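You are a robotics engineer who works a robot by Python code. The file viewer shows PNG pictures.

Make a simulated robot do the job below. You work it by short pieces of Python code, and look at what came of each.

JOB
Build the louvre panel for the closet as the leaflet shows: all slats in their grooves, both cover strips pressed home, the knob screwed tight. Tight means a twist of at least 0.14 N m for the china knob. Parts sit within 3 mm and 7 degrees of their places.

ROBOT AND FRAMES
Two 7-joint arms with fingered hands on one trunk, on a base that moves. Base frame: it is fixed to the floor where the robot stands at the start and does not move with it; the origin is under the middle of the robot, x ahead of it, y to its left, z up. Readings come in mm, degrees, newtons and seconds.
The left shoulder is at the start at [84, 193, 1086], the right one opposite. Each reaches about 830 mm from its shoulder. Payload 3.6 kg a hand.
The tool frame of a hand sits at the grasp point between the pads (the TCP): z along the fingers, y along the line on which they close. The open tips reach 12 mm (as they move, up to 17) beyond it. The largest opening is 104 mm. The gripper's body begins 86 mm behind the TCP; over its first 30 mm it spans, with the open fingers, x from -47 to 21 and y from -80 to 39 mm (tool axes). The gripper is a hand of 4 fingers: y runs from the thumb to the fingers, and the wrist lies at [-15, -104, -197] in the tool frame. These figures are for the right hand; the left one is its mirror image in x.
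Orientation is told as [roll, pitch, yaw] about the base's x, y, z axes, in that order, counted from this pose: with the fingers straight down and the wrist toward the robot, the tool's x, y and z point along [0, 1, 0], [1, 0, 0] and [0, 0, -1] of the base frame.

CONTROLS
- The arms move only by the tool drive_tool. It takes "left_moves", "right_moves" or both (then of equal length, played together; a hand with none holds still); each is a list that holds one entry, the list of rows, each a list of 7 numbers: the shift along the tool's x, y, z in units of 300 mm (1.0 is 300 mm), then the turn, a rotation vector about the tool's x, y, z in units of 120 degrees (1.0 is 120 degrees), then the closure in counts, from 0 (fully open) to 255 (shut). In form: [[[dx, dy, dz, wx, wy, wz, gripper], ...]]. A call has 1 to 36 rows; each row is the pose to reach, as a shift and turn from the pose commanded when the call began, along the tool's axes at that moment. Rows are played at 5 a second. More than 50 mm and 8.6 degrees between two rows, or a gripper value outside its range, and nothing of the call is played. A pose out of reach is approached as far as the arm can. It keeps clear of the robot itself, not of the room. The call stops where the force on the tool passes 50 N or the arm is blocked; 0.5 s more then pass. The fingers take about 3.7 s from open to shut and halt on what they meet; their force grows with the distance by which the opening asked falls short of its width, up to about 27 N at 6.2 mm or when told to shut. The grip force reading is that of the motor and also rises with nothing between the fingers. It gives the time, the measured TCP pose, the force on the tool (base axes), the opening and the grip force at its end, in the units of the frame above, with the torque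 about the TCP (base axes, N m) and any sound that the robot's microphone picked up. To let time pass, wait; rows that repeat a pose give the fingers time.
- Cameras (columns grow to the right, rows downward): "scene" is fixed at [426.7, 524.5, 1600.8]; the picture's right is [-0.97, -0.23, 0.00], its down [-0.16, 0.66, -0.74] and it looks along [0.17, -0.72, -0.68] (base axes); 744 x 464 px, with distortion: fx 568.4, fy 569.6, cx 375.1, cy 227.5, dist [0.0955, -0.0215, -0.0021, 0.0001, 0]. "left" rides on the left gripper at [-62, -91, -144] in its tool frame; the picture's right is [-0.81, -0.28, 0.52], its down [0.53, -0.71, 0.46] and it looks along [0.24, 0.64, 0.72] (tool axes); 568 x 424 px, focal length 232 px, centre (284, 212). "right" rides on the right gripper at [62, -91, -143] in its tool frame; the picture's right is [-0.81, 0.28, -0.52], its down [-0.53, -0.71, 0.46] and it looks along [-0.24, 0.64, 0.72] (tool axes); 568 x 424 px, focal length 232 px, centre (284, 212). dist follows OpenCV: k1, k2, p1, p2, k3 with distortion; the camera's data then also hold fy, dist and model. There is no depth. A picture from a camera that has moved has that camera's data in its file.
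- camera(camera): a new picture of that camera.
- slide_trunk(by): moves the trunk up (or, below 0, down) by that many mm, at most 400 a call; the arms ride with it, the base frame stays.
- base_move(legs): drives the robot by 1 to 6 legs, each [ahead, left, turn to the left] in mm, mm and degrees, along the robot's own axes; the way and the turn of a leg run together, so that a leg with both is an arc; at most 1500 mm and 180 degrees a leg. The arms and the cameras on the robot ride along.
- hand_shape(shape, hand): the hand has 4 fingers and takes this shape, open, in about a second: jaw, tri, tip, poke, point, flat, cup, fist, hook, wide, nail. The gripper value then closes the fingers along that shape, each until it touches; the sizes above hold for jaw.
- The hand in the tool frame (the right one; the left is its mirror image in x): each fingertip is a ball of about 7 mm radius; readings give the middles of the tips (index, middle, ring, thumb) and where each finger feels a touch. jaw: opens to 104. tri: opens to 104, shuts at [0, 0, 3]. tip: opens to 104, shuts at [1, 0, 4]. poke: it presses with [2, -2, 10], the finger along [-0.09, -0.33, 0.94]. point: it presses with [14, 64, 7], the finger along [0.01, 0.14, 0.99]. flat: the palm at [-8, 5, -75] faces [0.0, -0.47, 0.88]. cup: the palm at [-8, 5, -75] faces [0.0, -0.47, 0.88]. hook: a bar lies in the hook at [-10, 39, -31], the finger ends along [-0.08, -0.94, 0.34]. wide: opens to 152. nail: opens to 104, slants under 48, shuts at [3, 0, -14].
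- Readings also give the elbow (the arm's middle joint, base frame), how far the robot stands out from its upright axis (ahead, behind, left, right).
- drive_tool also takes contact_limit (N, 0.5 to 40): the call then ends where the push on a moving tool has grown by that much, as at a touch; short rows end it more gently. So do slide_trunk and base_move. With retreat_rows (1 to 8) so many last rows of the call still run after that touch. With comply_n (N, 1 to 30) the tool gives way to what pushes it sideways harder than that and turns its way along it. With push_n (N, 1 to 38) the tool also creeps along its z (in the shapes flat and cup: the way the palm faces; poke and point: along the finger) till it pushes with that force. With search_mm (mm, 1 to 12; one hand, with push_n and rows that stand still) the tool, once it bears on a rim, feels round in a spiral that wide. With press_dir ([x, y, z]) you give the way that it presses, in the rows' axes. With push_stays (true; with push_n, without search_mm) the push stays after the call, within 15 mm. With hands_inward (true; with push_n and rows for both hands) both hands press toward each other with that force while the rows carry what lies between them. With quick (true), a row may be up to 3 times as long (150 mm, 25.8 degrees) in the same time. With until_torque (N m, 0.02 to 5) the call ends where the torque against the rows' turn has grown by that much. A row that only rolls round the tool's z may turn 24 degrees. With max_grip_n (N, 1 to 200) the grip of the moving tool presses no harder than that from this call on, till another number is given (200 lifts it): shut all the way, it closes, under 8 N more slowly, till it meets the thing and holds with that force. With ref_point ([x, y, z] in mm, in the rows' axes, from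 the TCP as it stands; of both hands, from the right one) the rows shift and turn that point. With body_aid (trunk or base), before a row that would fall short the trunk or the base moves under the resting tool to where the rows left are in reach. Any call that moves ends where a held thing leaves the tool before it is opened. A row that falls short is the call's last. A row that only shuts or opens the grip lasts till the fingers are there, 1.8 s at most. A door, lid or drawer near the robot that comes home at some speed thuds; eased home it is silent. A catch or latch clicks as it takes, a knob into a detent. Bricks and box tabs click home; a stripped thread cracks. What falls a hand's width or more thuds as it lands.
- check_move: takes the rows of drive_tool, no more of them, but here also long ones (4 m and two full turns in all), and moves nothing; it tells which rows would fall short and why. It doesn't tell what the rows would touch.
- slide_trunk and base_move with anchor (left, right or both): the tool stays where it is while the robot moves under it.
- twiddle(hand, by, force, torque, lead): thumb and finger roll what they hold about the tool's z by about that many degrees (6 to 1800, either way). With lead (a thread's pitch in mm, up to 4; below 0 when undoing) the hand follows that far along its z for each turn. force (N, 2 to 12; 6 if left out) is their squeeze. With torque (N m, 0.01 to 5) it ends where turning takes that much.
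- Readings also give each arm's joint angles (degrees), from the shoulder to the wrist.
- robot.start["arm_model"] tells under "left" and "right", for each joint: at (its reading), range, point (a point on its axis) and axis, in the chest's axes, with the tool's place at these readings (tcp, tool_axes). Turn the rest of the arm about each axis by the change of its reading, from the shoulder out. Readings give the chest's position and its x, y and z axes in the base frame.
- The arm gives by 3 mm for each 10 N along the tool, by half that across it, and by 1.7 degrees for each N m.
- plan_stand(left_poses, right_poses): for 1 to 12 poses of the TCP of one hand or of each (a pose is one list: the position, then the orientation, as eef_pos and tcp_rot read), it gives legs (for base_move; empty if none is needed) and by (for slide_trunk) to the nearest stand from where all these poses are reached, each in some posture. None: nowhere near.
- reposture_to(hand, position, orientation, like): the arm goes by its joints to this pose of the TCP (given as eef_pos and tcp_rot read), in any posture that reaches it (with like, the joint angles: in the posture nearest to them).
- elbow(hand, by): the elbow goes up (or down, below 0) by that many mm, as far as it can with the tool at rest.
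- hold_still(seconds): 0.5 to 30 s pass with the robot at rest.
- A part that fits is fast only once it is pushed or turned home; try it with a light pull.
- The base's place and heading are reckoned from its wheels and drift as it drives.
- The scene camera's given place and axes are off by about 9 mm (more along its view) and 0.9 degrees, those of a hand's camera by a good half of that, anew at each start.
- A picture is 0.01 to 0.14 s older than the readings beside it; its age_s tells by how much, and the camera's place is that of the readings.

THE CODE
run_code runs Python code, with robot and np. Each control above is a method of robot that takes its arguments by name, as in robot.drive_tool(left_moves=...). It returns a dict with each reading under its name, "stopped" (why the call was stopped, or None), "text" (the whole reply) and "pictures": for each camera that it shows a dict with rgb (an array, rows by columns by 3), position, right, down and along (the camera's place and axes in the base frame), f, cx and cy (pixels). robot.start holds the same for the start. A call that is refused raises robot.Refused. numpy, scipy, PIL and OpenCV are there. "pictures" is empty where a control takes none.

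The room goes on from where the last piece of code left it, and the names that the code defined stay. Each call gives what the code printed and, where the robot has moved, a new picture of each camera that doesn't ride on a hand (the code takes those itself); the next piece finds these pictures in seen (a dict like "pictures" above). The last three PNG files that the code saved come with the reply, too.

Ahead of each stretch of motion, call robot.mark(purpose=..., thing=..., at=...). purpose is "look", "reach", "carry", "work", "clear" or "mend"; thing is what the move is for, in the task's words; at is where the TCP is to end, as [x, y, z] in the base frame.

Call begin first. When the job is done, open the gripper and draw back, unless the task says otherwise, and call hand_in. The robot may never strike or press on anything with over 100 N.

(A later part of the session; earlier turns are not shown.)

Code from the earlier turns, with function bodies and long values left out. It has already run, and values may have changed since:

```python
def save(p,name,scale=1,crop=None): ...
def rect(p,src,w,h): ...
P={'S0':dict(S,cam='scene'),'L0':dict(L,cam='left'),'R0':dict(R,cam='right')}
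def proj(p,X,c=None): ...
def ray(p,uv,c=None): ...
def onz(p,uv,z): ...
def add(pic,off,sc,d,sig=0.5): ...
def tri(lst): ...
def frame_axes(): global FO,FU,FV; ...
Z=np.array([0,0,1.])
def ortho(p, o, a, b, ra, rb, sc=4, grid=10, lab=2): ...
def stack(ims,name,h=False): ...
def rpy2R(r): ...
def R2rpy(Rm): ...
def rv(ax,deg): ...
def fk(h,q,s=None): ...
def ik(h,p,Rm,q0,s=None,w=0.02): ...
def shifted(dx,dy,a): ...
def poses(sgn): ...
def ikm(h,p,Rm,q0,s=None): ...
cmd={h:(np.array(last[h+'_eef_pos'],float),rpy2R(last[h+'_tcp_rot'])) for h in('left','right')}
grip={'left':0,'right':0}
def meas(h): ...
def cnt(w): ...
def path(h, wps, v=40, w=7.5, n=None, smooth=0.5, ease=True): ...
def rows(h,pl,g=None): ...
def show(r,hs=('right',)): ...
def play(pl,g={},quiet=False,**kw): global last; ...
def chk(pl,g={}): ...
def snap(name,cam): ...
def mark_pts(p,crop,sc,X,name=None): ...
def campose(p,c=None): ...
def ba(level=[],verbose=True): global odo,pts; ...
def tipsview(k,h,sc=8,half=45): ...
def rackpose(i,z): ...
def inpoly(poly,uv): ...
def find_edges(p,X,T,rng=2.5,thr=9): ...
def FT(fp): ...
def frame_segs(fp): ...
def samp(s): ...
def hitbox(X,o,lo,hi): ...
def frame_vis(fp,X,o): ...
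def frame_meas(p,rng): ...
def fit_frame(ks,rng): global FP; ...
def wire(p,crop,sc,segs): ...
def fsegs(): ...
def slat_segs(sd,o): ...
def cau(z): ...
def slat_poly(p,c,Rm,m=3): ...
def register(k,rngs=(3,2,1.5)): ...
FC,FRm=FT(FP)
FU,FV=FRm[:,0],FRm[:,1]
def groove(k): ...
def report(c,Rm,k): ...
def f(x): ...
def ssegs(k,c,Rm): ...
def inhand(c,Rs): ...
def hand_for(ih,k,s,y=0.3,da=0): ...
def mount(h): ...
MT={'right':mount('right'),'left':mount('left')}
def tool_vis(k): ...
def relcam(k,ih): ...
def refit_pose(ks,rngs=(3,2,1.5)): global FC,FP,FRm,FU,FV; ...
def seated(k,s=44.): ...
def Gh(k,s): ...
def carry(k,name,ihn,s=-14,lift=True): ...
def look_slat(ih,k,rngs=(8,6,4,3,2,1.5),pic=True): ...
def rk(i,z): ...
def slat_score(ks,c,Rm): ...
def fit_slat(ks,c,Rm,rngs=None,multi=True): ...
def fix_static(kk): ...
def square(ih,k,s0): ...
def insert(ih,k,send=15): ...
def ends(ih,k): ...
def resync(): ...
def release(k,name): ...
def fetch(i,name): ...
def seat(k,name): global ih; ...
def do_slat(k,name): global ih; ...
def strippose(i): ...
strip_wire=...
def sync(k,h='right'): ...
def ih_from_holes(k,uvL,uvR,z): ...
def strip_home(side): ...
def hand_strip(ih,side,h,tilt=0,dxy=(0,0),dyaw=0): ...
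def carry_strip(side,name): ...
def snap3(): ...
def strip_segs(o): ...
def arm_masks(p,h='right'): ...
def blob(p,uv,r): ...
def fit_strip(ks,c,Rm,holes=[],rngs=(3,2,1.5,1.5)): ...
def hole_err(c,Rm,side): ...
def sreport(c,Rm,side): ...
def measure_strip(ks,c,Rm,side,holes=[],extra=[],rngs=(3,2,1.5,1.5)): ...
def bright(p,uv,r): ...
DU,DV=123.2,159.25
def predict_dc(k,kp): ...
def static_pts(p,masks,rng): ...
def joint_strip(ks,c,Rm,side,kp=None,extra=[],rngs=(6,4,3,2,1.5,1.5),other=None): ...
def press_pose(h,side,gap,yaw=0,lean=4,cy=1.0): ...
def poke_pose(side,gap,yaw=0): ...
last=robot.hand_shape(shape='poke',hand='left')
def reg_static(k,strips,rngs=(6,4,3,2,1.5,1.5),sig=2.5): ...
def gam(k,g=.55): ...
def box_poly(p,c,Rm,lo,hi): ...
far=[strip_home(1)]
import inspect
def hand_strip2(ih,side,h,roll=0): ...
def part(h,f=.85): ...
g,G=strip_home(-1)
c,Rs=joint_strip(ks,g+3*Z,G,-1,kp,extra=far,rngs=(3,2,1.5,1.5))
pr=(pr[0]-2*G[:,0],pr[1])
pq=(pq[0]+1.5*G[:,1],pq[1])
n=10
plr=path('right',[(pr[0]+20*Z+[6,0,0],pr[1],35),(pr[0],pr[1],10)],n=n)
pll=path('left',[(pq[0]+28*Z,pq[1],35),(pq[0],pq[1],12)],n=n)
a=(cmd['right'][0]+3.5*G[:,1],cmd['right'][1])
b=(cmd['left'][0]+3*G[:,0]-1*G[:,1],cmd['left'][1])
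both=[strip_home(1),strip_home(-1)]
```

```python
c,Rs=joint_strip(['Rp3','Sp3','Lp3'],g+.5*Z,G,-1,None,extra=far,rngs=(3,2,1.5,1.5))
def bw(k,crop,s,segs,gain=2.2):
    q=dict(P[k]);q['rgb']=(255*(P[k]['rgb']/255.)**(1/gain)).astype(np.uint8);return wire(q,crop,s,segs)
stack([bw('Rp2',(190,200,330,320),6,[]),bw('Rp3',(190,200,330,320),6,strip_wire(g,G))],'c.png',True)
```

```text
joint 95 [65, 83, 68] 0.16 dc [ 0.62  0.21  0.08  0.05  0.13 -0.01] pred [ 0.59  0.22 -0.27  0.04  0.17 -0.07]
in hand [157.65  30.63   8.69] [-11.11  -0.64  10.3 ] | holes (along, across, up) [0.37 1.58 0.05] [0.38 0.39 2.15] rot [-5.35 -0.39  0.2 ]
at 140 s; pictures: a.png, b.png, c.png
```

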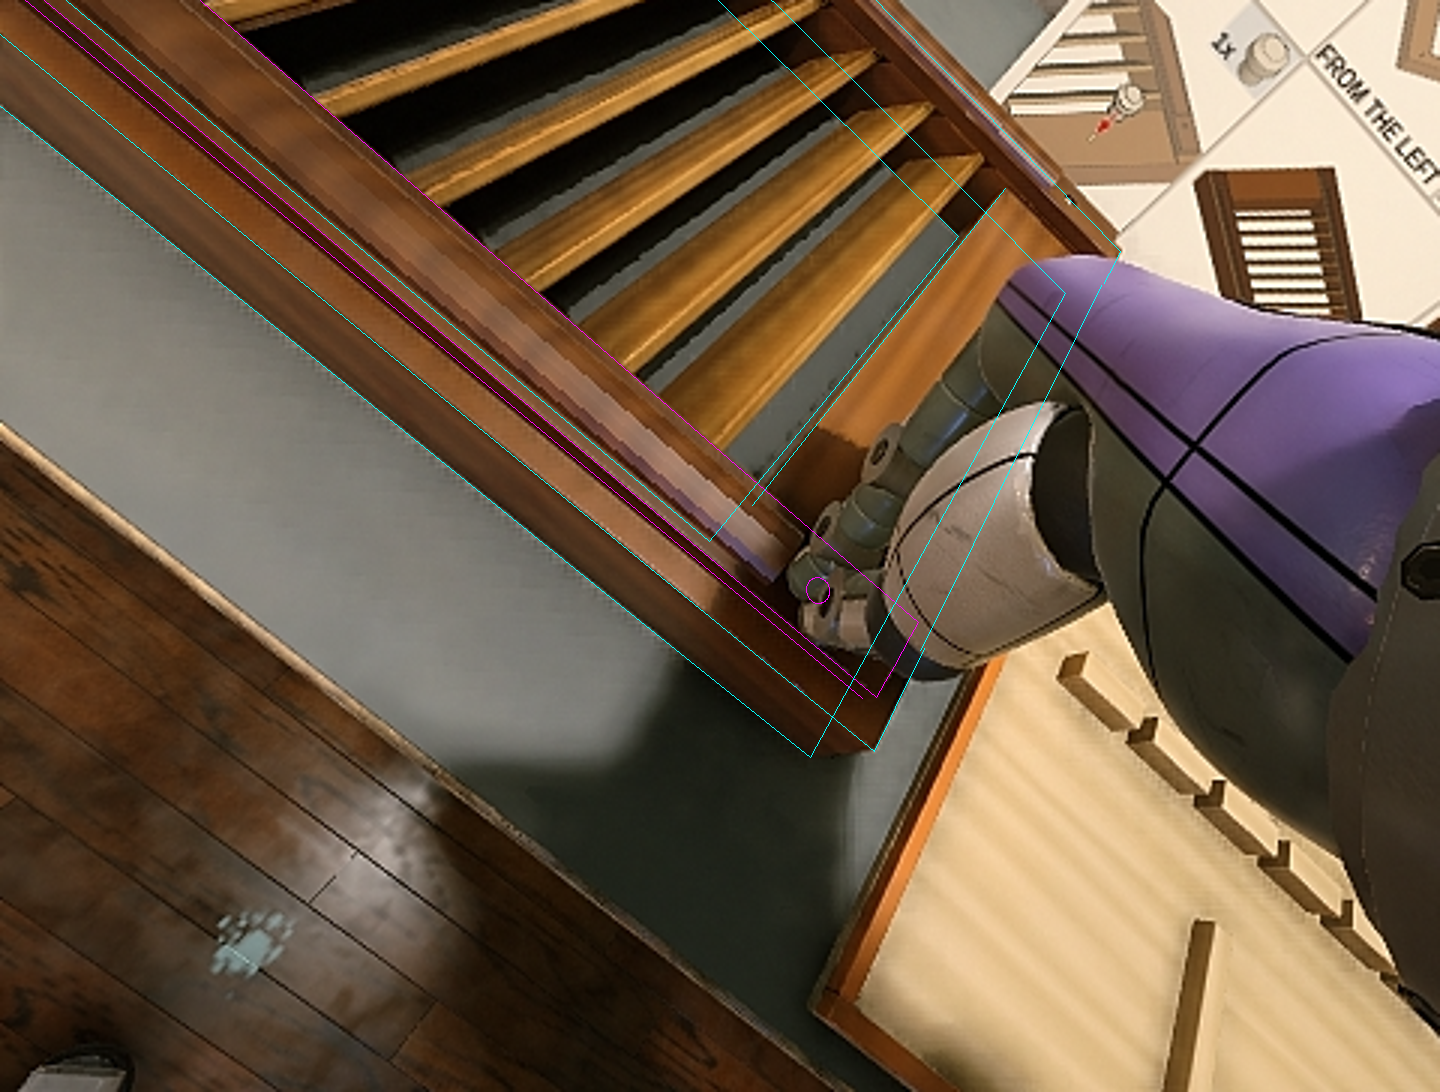

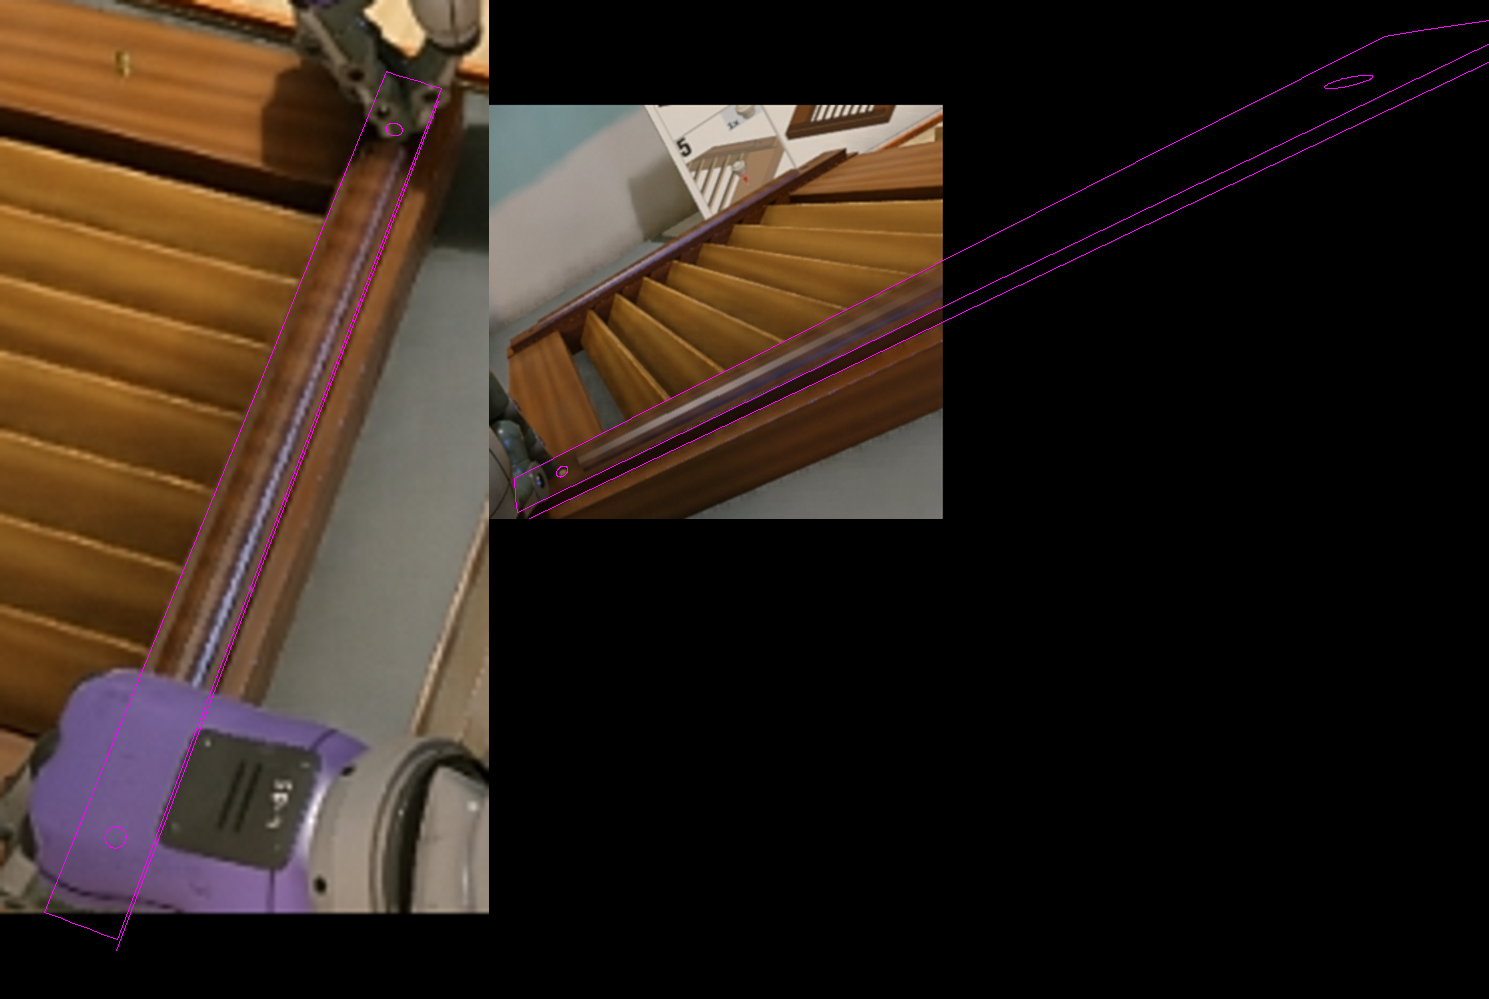

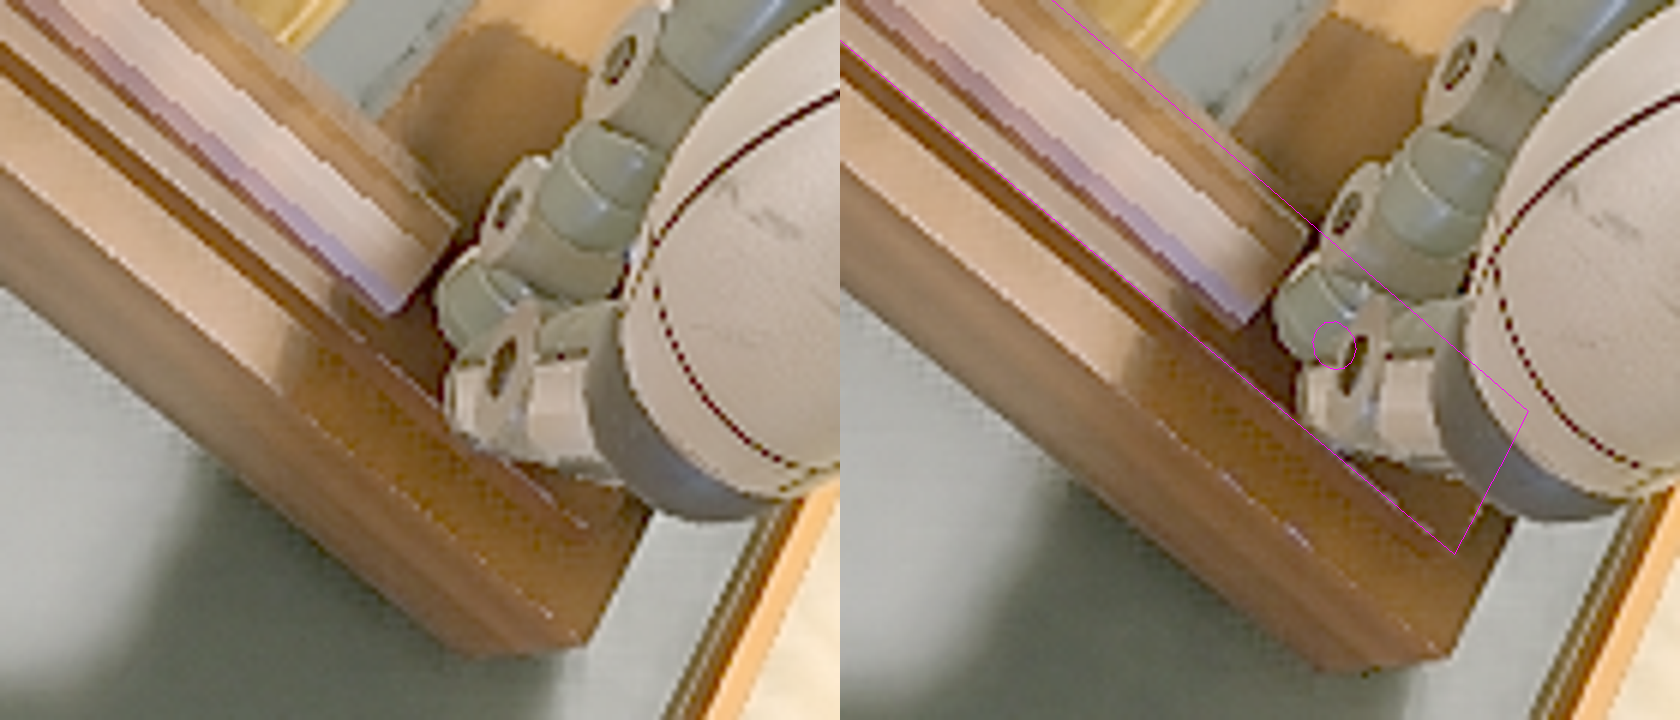

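```python
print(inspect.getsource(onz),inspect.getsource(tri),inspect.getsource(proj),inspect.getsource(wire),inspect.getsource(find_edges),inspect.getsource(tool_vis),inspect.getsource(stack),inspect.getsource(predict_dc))
k0=onz(P['Sp3'],np.array([426,140.]),832);print(k0)
k0=np.ravel(k0)
for k,p in P.items():
    try:
        cp=campose(p)[0]
        if (k0-cp)@p['along']<30:continue
        uv=proj(p,k0[None])[0]
        if 0<uv[0]<p['rgb'].shape[1] and 0<uv[1]<p['rgb'].shape[0] and p['cam']!='scene':print(k,uv.round(),np.linalg.norm(cp-k0).round(),'dc' in p)
    except Exception as e:print(k,e)
```

```text
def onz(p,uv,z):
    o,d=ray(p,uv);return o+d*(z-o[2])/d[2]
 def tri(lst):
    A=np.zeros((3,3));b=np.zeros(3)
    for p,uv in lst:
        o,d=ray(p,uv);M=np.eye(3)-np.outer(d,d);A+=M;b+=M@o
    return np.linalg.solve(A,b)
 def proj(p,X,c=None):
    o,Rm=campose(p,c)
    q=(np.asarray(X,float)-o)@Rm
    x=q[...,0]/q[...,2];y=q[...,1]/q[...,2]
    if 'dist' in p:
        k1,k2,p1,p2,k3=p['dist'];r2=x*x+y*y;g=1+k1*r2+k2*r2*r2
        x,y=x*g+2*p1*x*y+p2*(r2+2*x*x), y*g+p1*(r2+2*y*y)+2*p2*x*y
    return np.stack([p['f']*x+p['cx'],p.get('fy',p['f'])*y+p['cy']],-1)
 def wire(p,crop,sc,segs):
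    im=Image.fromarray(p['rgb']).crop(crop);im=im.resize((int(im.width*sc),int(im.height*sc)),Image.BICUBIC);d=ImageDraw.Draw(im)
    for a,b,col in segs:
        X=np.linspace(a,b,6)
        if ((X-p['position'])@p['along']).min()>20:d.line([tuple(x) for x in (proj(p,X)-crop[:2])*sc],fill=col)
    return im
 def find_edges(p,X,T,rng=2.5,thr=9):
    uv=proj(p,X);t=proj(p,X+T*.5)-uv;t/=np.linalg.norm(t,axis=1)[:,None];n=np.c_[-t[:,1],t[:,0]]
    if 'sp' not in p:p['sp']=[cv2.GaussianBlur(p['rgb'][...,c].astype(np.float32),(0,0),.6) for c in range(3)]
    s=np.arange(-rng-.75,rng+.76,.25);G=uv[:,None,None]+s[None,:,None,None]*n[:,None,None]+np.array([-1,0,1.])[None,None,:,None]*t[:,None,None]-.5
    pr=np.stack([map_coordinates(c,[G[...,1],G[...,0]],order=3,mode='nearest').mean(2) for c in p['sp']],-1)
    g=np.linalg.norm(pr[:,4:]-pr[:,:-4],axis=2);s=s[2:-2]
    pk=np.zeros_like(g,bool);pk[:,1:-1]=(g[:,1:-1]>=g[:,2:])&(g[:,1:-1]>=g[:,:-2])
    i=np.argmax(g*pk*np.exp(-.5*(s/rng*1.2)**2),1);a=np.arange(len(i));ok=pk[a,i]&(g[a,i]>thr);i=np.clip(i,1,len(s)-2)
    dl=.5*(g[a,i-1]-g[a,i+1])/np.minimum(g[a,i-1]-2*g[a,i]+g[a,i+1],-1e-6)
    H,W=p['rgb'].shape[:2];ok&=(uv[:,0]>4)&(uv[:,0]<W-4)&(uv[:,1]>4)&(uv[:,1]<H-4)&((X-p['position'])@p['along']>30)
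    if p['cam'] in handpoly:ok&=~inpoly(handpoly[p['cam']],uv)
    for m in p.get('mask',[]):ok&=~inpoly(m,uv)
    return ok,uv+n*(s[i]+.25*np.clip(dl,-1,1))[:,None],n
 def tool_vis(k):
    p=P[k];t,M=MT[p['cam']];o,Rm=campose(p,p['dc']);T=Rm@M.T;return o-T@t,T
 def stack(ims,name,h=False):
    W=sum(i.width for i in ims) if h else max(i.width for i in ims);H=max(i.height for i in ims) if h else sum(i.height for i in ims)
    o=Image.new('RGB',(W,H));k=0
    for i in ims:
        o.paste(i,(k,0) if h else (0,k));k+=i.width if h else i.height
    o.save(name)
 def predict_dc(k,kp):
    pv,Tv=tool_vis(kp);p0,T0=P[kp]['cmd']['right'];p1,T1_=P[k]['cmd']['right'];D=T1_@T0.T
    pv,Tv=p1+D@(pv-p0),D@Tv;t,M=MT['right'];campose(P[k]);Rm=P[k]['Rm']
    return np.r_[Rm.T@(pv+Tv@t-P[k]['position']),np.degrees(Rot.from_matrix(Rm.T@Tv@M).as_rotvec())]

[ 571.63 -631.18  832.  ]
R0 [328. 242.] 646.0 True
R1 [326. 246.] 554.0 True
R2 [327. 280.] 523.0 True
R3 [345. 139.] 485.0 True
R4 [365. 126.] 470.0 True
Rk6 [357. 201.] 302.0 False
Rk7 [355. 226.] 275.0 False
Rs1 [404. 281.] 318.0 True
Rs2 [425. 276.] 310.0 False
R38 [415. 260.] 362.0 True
at 140 s; pictures: none, as the robot has not moved
```

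```python
ims=[]
for k in ('Sp3','R3','R4','Rk6','Rk7','Rs1'):
    uv=proj(P[k],k0[None])[0].round().astype(int);print(k,uv)
    ims.append(wire(P[k],(uv[0]-24,uv[1]-20,uv[0]+24,uv[1]+28),10,[]))
stack(ims[:3],'a.png',True);stack(ims[3:],'b.png',True)
stack([wire(P['Rp3'],(330,50,460,130),6,[]),wire(P['Lp3'],(330,40,460,120),6,[])],'c.png',True)
print(list(P))
```

```text
Sp3 [426 140]
R3 [345 139]
R4 [365 126]
Rk6 [357 201]
Rk7 [355 226]
Rs1 [404 281]
['S0', 'L0', 'R0', 'S1', 'L1', 'R1', 'S2', 'L2', 'R2', 'S3', 'R3', 'L3', 'R4', 'S4', 'R5', 'S5', 'L5', 'R6', 'S6', 'L6', 'R7', 'S7', 'L7', 'R8', 'S8', 'L8', 'R9', 'S9', 'L9', 'Ra', 'Sa', 'La', 'R10', 'S10', 'L10', 'Rb', 'Sb', 'Lb', 'R11', 'S11', 'L11', 'R12', 'S12', 'L12', 'R13', 'S13', 'L13', 'Rr2', 'Sr2', 'Lr2', 'R14', 'S14', 'L14', 'R15', 'S15', 'L15', 'R16', 'S16', 'L16', 'Rr3', 'Sr3', 'Lr3', 'R17', 'S17', 'L17', 'R18', 'S18', 'L18', 'R19', 'S19', 'L19', 'R20', 'S20', 'L20', 'Rr4', 'Sr4', 'Lr4', 'R21', 'S21', 'L21', 'R22', 'S22', 'L22', 'R23', 'S23', 'L23', 'Rr5', 'Sr5', 'Lr5', 'Rk6', 'R24', 'S24', 'L24', 'R25', 'S25', 'L25', 'R26', 'S26', 'L26', 'Rr6', 'Sr6', 'Lr6', 'Rk7', 'R27', 'S27', 'L27', 'R28', 'S28', 'L28', 'R29', 'S29', 'L29', 'Rr7', 'Sr7', 'Lr7', 'Rs1', 'Ss1', 'Ls1', 'Rs2', 'R30', 'S30', 'L30', 'R31', 'S31', 'L31', 'R32', 'S32', 'L32', 'R33', 'S33', 'L33', 'R34', 'S34', 'L34', 'R35', 'S35', 'L35', 'R36', 'S36', 'L36', 'R37', 'S37', 'L37', 'R38', 'S38', 'L38', 'R39', 'S39', 'L39', 'R40', 'S40', 'L40', 'R41', 'S41', 'L41', 'R42', 'S42', 'L42', 'R43', 'S43', 'L43', 'R44', 'S44', 'L44', 'R45', 'S45', 'L45', 'Rp2', 'Lp2', 'Sp2', 'Rp3', 'Lp3', 'Sp3']
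at 140 s; pictures: a.png, b.png, c.png
```

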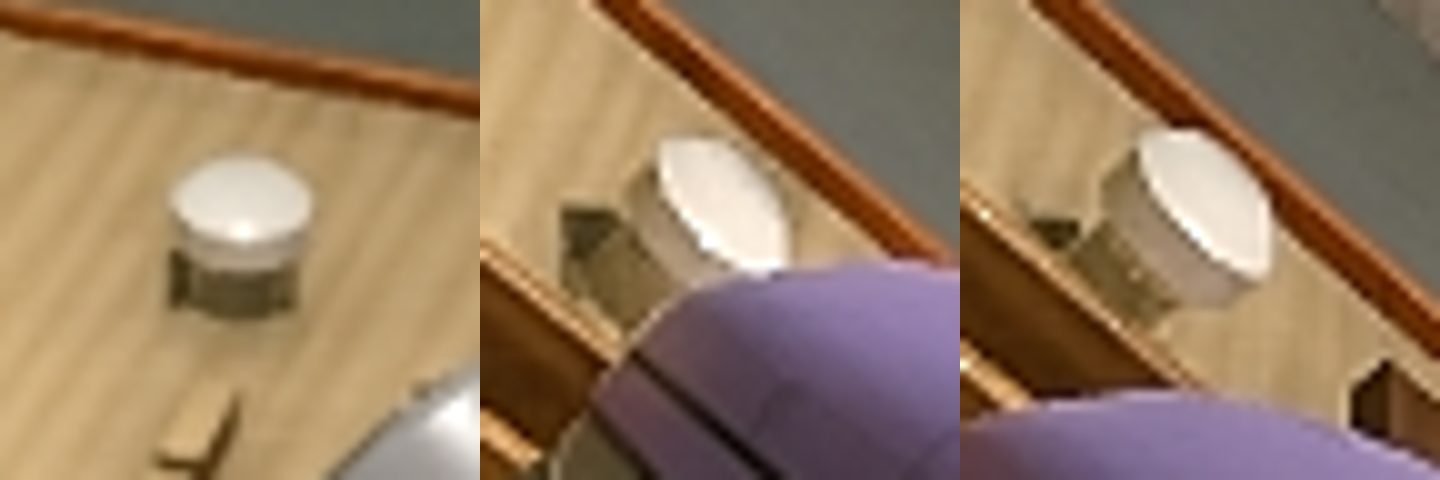

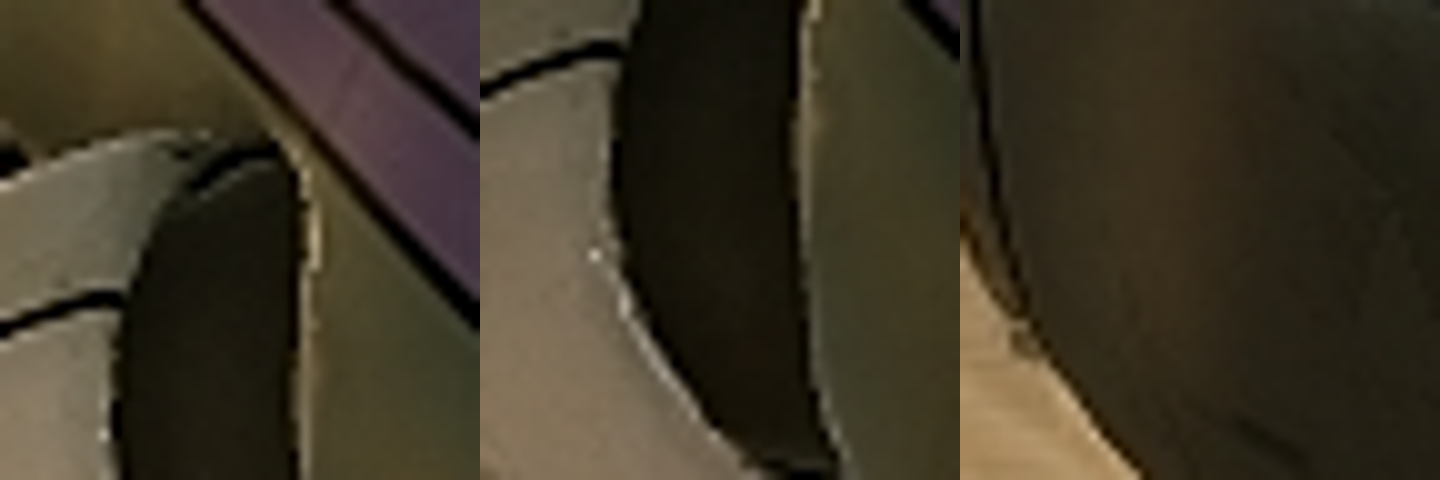

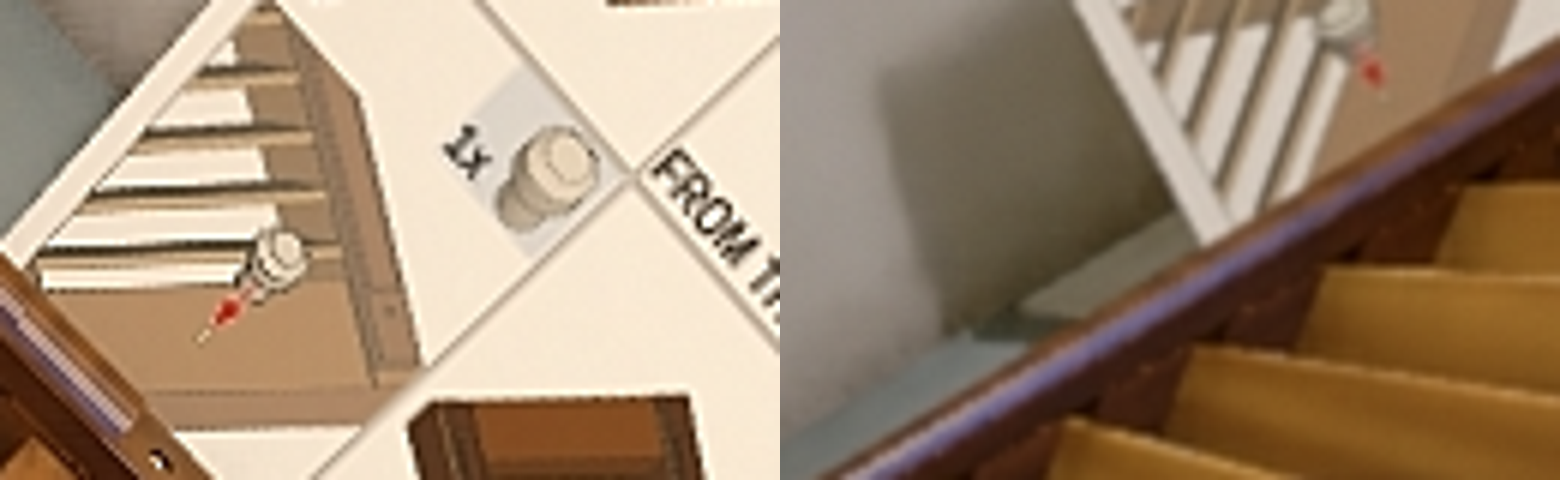

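```python
kk=tri([(P['Sp3'],np.array([426.2,140.3])),(P['R4'],np.array([365.35,126.8])),(P['R3'],np.array([345.25,139.75]))]);print(kk)
print(onz(P['Sp3'],np.array([426.2,152.]),806))
for k,a,b in (('Sp3',(419,140.3),(433.4,140.3)),('R4',(359.2,119.8),(371.5,133.8))):
    print(np.linalg.norm(onz(P[k],np.array(a,float),kk[2])-onz(P[k],np.array(b,float),kk[2])))
def circ(c,r,T=np.eye(3),col=(255,0,255),n=24):
    a=np.linspace(0,2*np.pi,n+1);X=c+np.c_[np.cos(a),np.sin(a),0*a]*r@T.T
    return [(X[i],X[i+1],col) for i in range(n)]
KD=dict(R=16.5,hh=12,r=11.5,H=kk[2]-806)
def knob_wire(c,T=np.eye(3)):
    return circ(c,KD['R'],T)+circ(c-T[:,2]*KD['hh'],KD['R'],T,(0,255,255))+circ(c-T[:,2]*KD['H'],KD['r'],T,(0,255,0))
ims=[]
for k in ('Sp3','R3','R4'):
    uv=proj(P[k],k0[None])[0].round().astype(int)
    ims.append(wire(P[k],(uv[0]-24,uv[1]-20,uv[0]+24,uv[1]+28),10,knob_wire(kk)))
stack(ims,'a.png',True)
wire(P['Sp3'],(260,100,500,300),5,[]).save('b.png')
```

```text
[ 570.93 -629.91  831.8 ]
[ 567.49 -619.16  806.  ]
34.737607979765244
33.611216447112476
at 140 s; pictures: a.png, b.png
```

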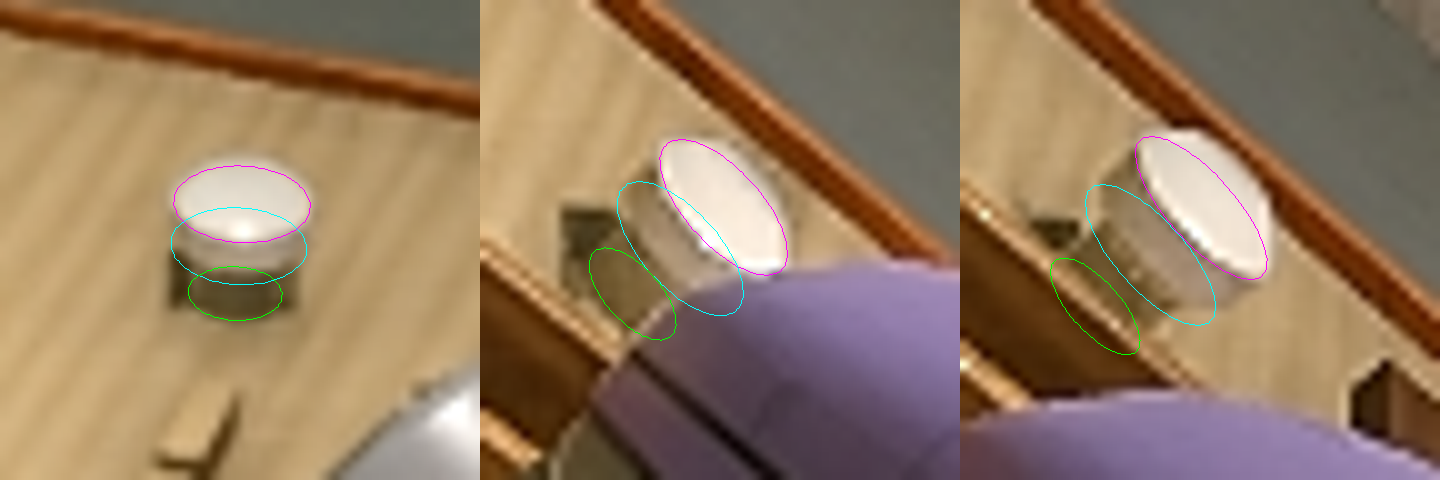

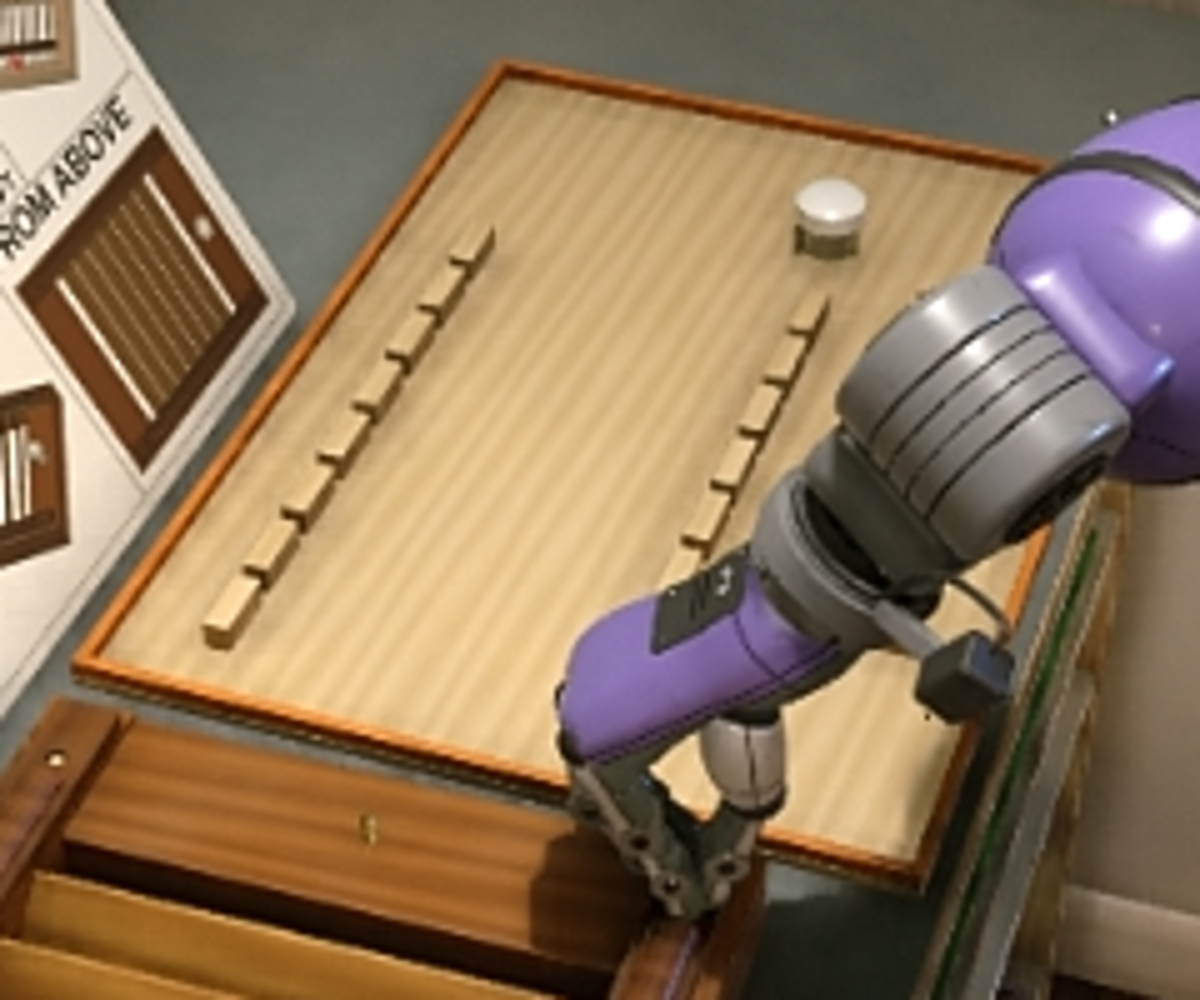

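```python
stud=FC-165.3*FV;stud=np.array([stud[0],stud[1],837.2]);print(stud)
def vproj(h,p,T,X):
    t,M=MT[h];q=(X-(p+T@t))@(T@M);return np.array([284+232*q[0]/q[2],212+232*q[1]/q[2]]).round(),q[2].round()
for pos,r in (([620,250,935],[0,-15,-45]),([610,230,935],[0,-20,-35]),([600,220,930],[0,-20,-25]),([600,220,930],[-5,-20,-15])):
    print(pos,r,vproj('left',np.array(pos,float),rpy2R(r),stud))
hole=g-G[:,0]*DV
for pos,r in (([570,-215,905],[0,5,0]),([565,-200,900],[0,5,0])):
    print(vproj('right',np.array(pos,float),rpy2R(r),hole))
pr0,Tr0=cmd['right'];pl0,Tl0=cmd['left']
plr=path('right',[(pr0+30*Z,Tr0,15),([575,-225,918],rpy2R([0,5,0]),30)],n=6)
pll=path('left',[(pl0+30*Z,Tl0,15),([600,235,945],rpy2R([0,-20,-25]),30)],n=6)
chk({'right':plr,'left':pll})
for a,b in zip(plr,pll):print(a[0],R2rpy(a[1]),b[0],R2rpy(b[1]))
```

```text
[ 669.49 -166.07  837.2 ]
[620, 250, 935] [0, -15, -45] (array([403.,  88.]), np.float64(434.0))
[610, 230, 935] [0, -20, -35] (array([445.,  94.]), np.float64(388.0))
[600, 220, 930] [0, -20, -25] (array([488.,  80.]), np.float64(335.0))
[600, 220, 930] [-5, -20, -15] (array([539.,  91.]), np.float64(302.0))
(array([180., 258.]), np.float64(194.0))
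(array([201., 260.]), np.float64(197.0))
every row is in reach
left fingertips at the last pose, as now bent (base frame): [[604.0, 233.0, 926.0], [590.0, 252.0, 972.0], [592.0, 268.0, 978.0], [587.0, 237.0, 966.0]]
right fingertips at the last pose, as now bent (base frame): [[576.0, -221.0, 904.0], [577.0, -238.0, 904.0], [580.0, -255.0, 907.0], [569.0, -229.0, 905.0]]
[ 545.8  -150.4   866.65] [0.3 5.8 5.3] [573.8  177.7  864.96] [ -5.8 -20.9  -3.8]
[ 546.16 -151.31  880.99] [0.3 5.8 5.3] [574.12 178.4  879.65] [ -5.8 -20.9  -3.8]
[ 550.69 -162.88  893.33] [0.25 5.68 4.52] [578.19 187.3  896.46] [ -4.92 -20.89  -6.94]
[ 560.07 -186.84  903.37] [0.14 5.41 2.71] [586.61 205.71 915.7 ] [ -2.92 -20.71 -14.19]
[ 570.02 -212.28  913.12] [0.05 5.14 0.9 ] [595.53 225.23 935.23] [ -0.95 -20.29 -21.41]
[ 575. -225.  918.] [-0.  5. -0.] [600. 235. 945.] [ -0. -20. -25.]
at 140 s; pictures: scene
```

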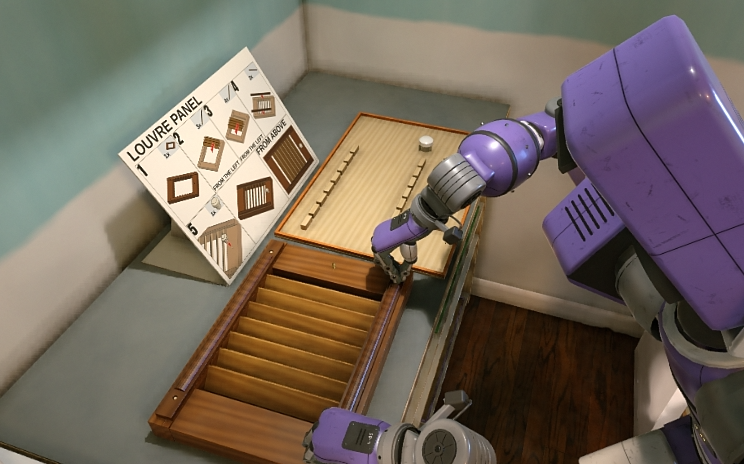

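```python
robot.mark(purpose='clear',thing='second cover strip',at=[575,-225,908])
play({'right':plr,'left':pll})
for k,cam in (('Rp4','right'),('Lp4','left'),('Sp4','scene')):snap(k,cam)
fix_static('Sp4')
for k in ('Rp4','Lp4'):
    print(reg_static(k,both),tool_vis(k)[0])
ims=[]
for k,side,e in (('Rp4',-1,-1),('Lp4',-1,1),('Sp4',-1,-1),('Sp4',1,-1)):
    gg,GG=strip_home(side);uv=proj(P[k],gg+GG[:,0]*e*DV).astype(int);r=20 if k[0]!='S' else 10
    ims.append(bw(k,(uv[0]-r,uv[1]-r,uv[0]+r,uv[1]+r),200/r,[],1.5))
stack(ims,'a.png',True)
stack([wire(P['Rp4'],(0,0,568,424),1.5,strip_wire(g,G)),wire(P['Lp4'],(0,0,568,424),1.5,strip_wire(g,G))],'b.png',True)
```

```text
t 142.1 stopped: None
right pos [575.0, -228.7, 907.8] rot [-0.1, 5.5, 0.1] F [1.2, -0.7, 0.7] T [-0.03, 0.0, -0.03] w 0.0 3.2 | meas-cmd [ -0.   -3.7 -10.2] [-0.1   0.5   0.11]
left pos [602.9, 235.9, 928.0] rot [-0.4, -18.4, -24.8] F [-0.3, -0.2, -0.5] T [0.01, 0.0, -0.02] w 0.2 0.1 | meas-cmd [  2.9   0.9 -17. ] [0.33 1.61 0.07]
  > left joints allow a turn about the tool's z of: [180.0, -140.0]
  > right joints allow a turn about the tool's z of: [160.0, -210.0]
(91, np.float64(0.13), array([ 1.32, -0.57, -1.16,  0.  ,  0.19, -0.03])) [ 575.49 -228.08  908.3 ]
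(127, np.float64(0.15), array([-0.11,  1.44,  2.66,  0.09,  0.17, -0.22])) [603.41 234.94 926.75]
at 142 s; pictures: scene, a.png, b.png
```

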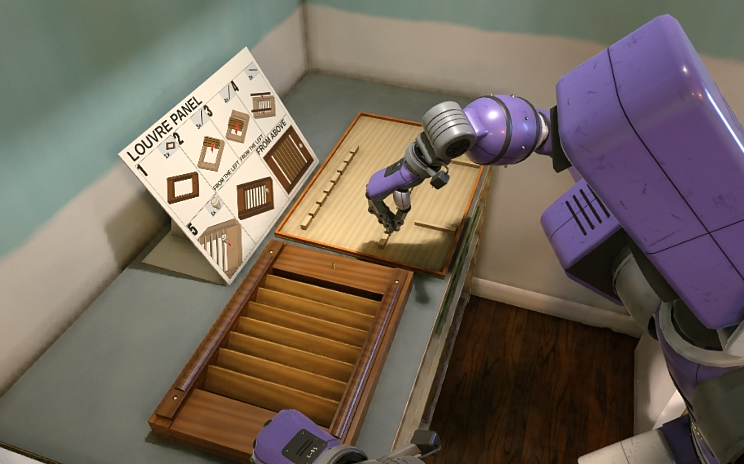

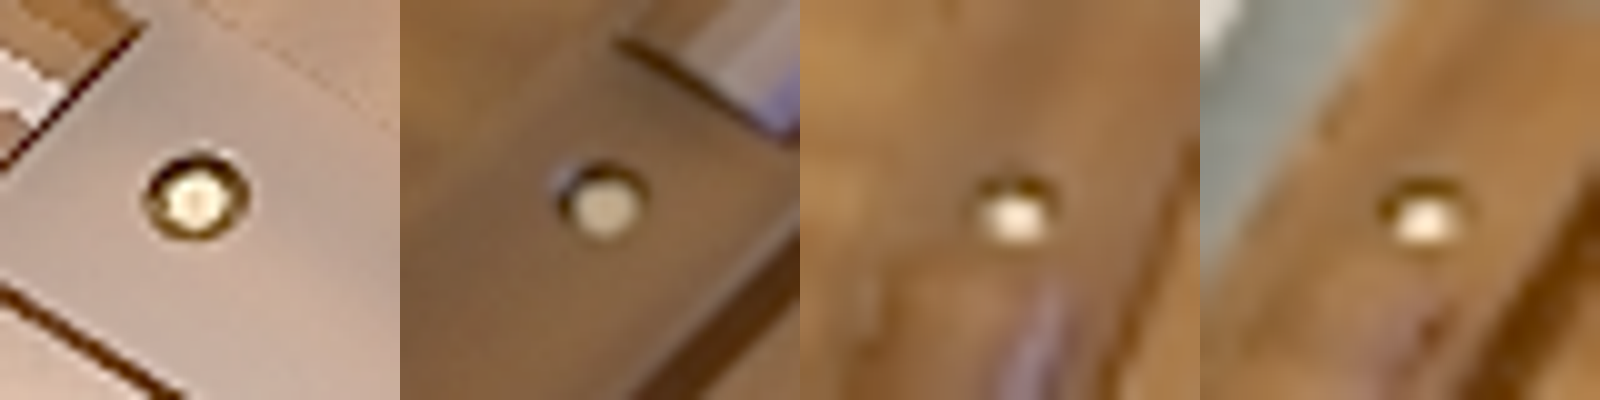

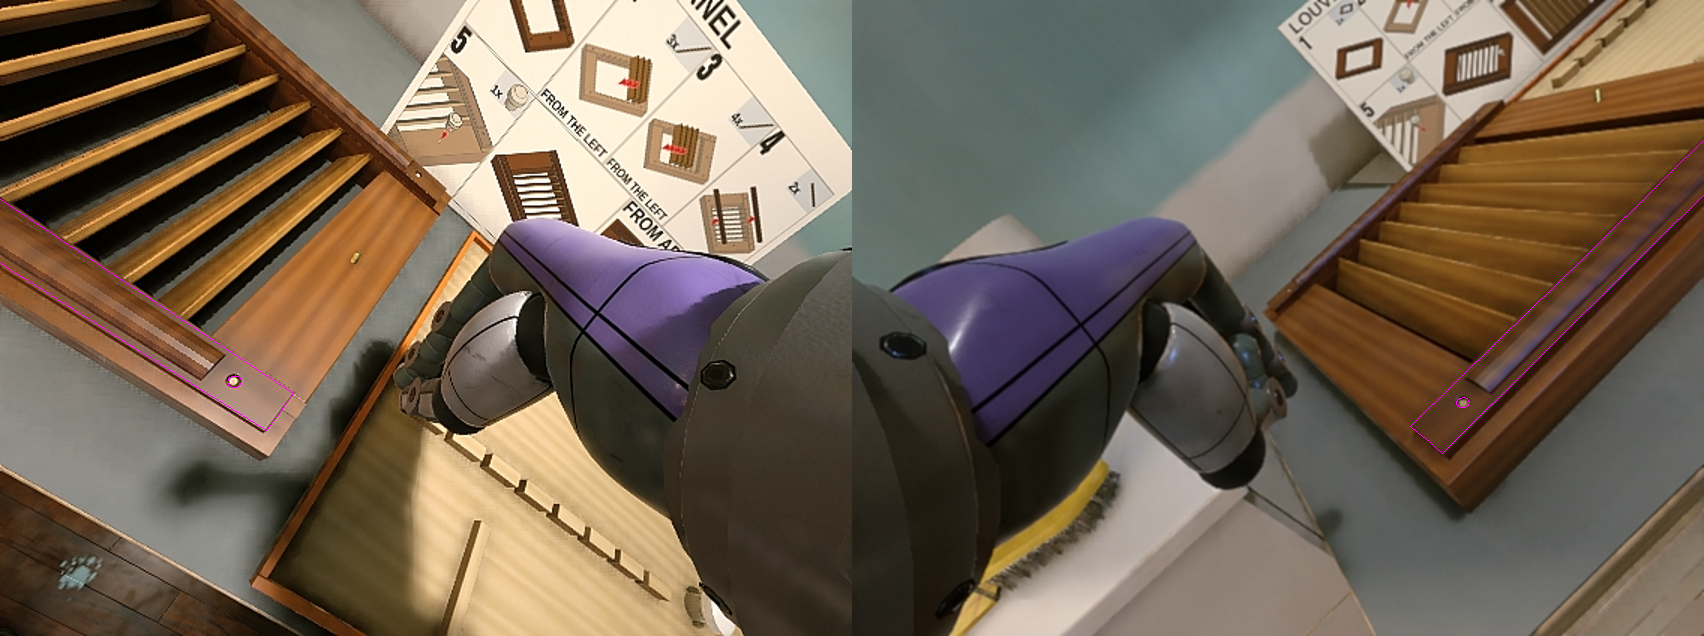

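```python
sync('Rp4');sync('Lp4','left')
def stud_wire(s):return circ(s,2.5,n=12)+circ(s+12*Z,2.5,col=(0,255,255),n=12)
ims=[]
for k in ('Rp4','Lp4','Sp4'):
    uv=proj(P[k],stud+6*Z).astype(int);r=12
    ims.append(bw(k,(uv[0]-r,uv[1]-r,uv[0]+r,uv[1]+r),200/r,stud_wire(stud),1.3))
uv=proj(P['Rp4'],kk).astype(int);ims.append(bw('Rp4',(uv[0]-35,uv[1]-25,uv[0]+15,uv[1]+25),8,knob_wire(kk),1.3))
stack(ims,'a.png',True)
for yaw in (-30,-40,-50):
    T=rpy2R([0,0,yaw])
    chk({'right':path('right',[([590,-420,905],rpy2R([0,2,yaw/2])),(kk+45*Z,T),(kk-3*Z,T)])})
```

```text
every row is in reach
right fingertips at the last pose, as now bent (base frame): [[573.0, -623.0, 825.0], [567.0, -639.0, 825.0], [559.0, -655.0, 828.0], [562.0, -626.0, 825.0]]
every row is in reach
right fingertips at the last pose, as now bent (base frame): [[574.0, -624.0, 825.0], [565.0, -639.0, 825.0], [555.0, -652.0, 828.0], [562.0, -625.0, 825.0]]
every row is in reach
right fingertips at the last pose, as now bent (base frame): [[575.0, -625.0, 825.0], [563.0, -638.0, 825.0], [551.0, -649.0, 828.0], [563.0, -624.0, 825.0]]
at 142 s; pictures: scene, a.png
```

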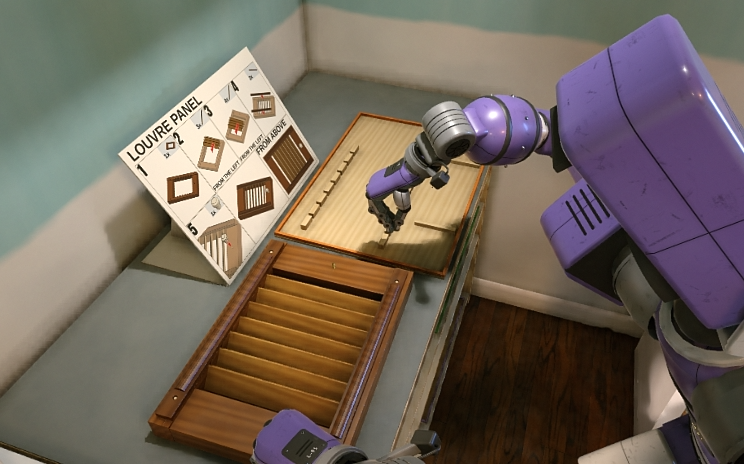

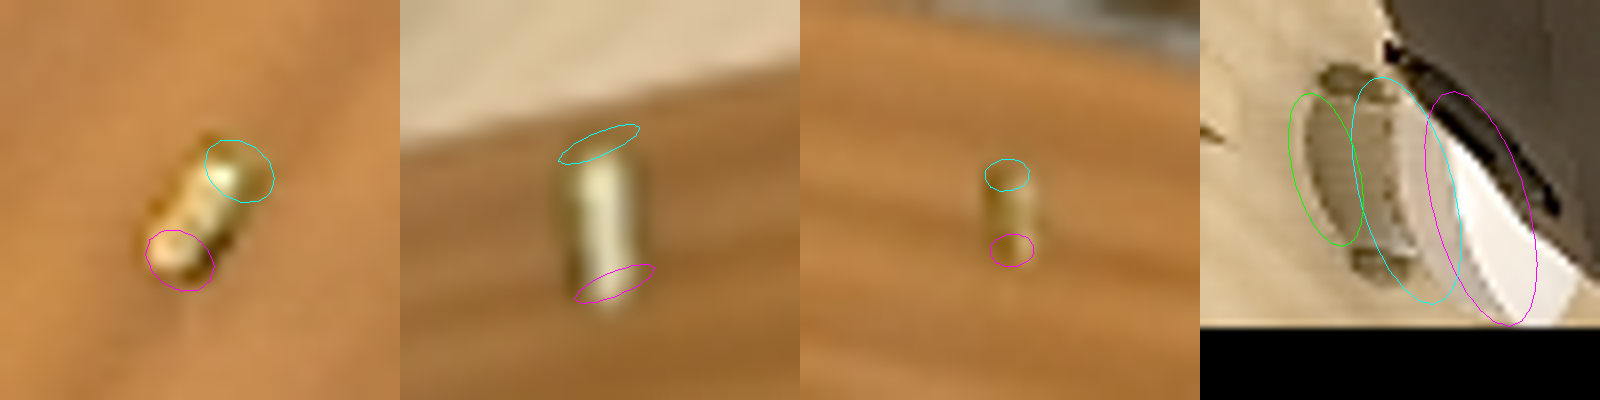

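```python
Tk=rpy2R([0,0,-35])
robot.mark(purpose='reach',thing='china knob',at=[float(x) for x in kk])
last=robot.hand_shape(shape='tip',hand='right');grip['right']=0.;show(last)
print(last['right_fingertips'])
pl=path('right',[([588,-430,905],rpy2R([0,2,-17]),45),(kk+38*Z,Tk,40)])
play({'right':pl},{'right':cnt(52)})
print(last['right_fingertips'],last['right_joint angles'])
for k,cam in (('Rn1','right'),('Sn1','scene')):snap(k,cam)
fix_static('Sn1')
uv=proj(P['Rn1'],kk).astype(int)
stack([bw('Rn1',(uv[0]-70,uv[1]-90,uv[0]+90,uv[1]+60),6,knob_wire(kk),1.3),bw('Sn1',(390,95,465,170),10,knob_wire(kk),1.2)],'a.png',True)
```

```text
t 143.0 stopped: None
right pos [574.9, -228.3, 907.7] rot [-0.1, 5.4, 0.1] F [-0.1, 0.6, -0.4] T [0.02, 0.03, 0.02] w 94.9 0.1 | meas-cmd [-0.34  0.09 -0.35] [ 0.09  0.01 -0.06]
[[1.8, 55.7, 2.6], [-8.3, -4.1, -46.4], [-24.4, -10.4, -52.1], [-0.4, -57.3, 1.9]]
t 145.8 stopped: None
right pos [569.3, -628.5, 868.7] rot [0.3, -0.1, -35.4] F [-0.8, 0.5, 0.2] T [-0.02, 0.01, -0.02] w 50.6 0.0 | meas-cmd [-1.63  1.41 -1.1 ] [ 0.19 -0.25 -0.4 ]
  > right joints allow a turn about the tool's z of: [90.0, -40.0]
[[0.2, 32.7, 4.1], [-8.8, -4.3, -47.3], [-24.0, -7.4, -54.4], [0.3, -33.7, 2.8]] [-15.7, 65.4, 76.2, 63.0, 62.7, -66.2, 2.9]
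at 146 s; pictures: scene, a.png
```

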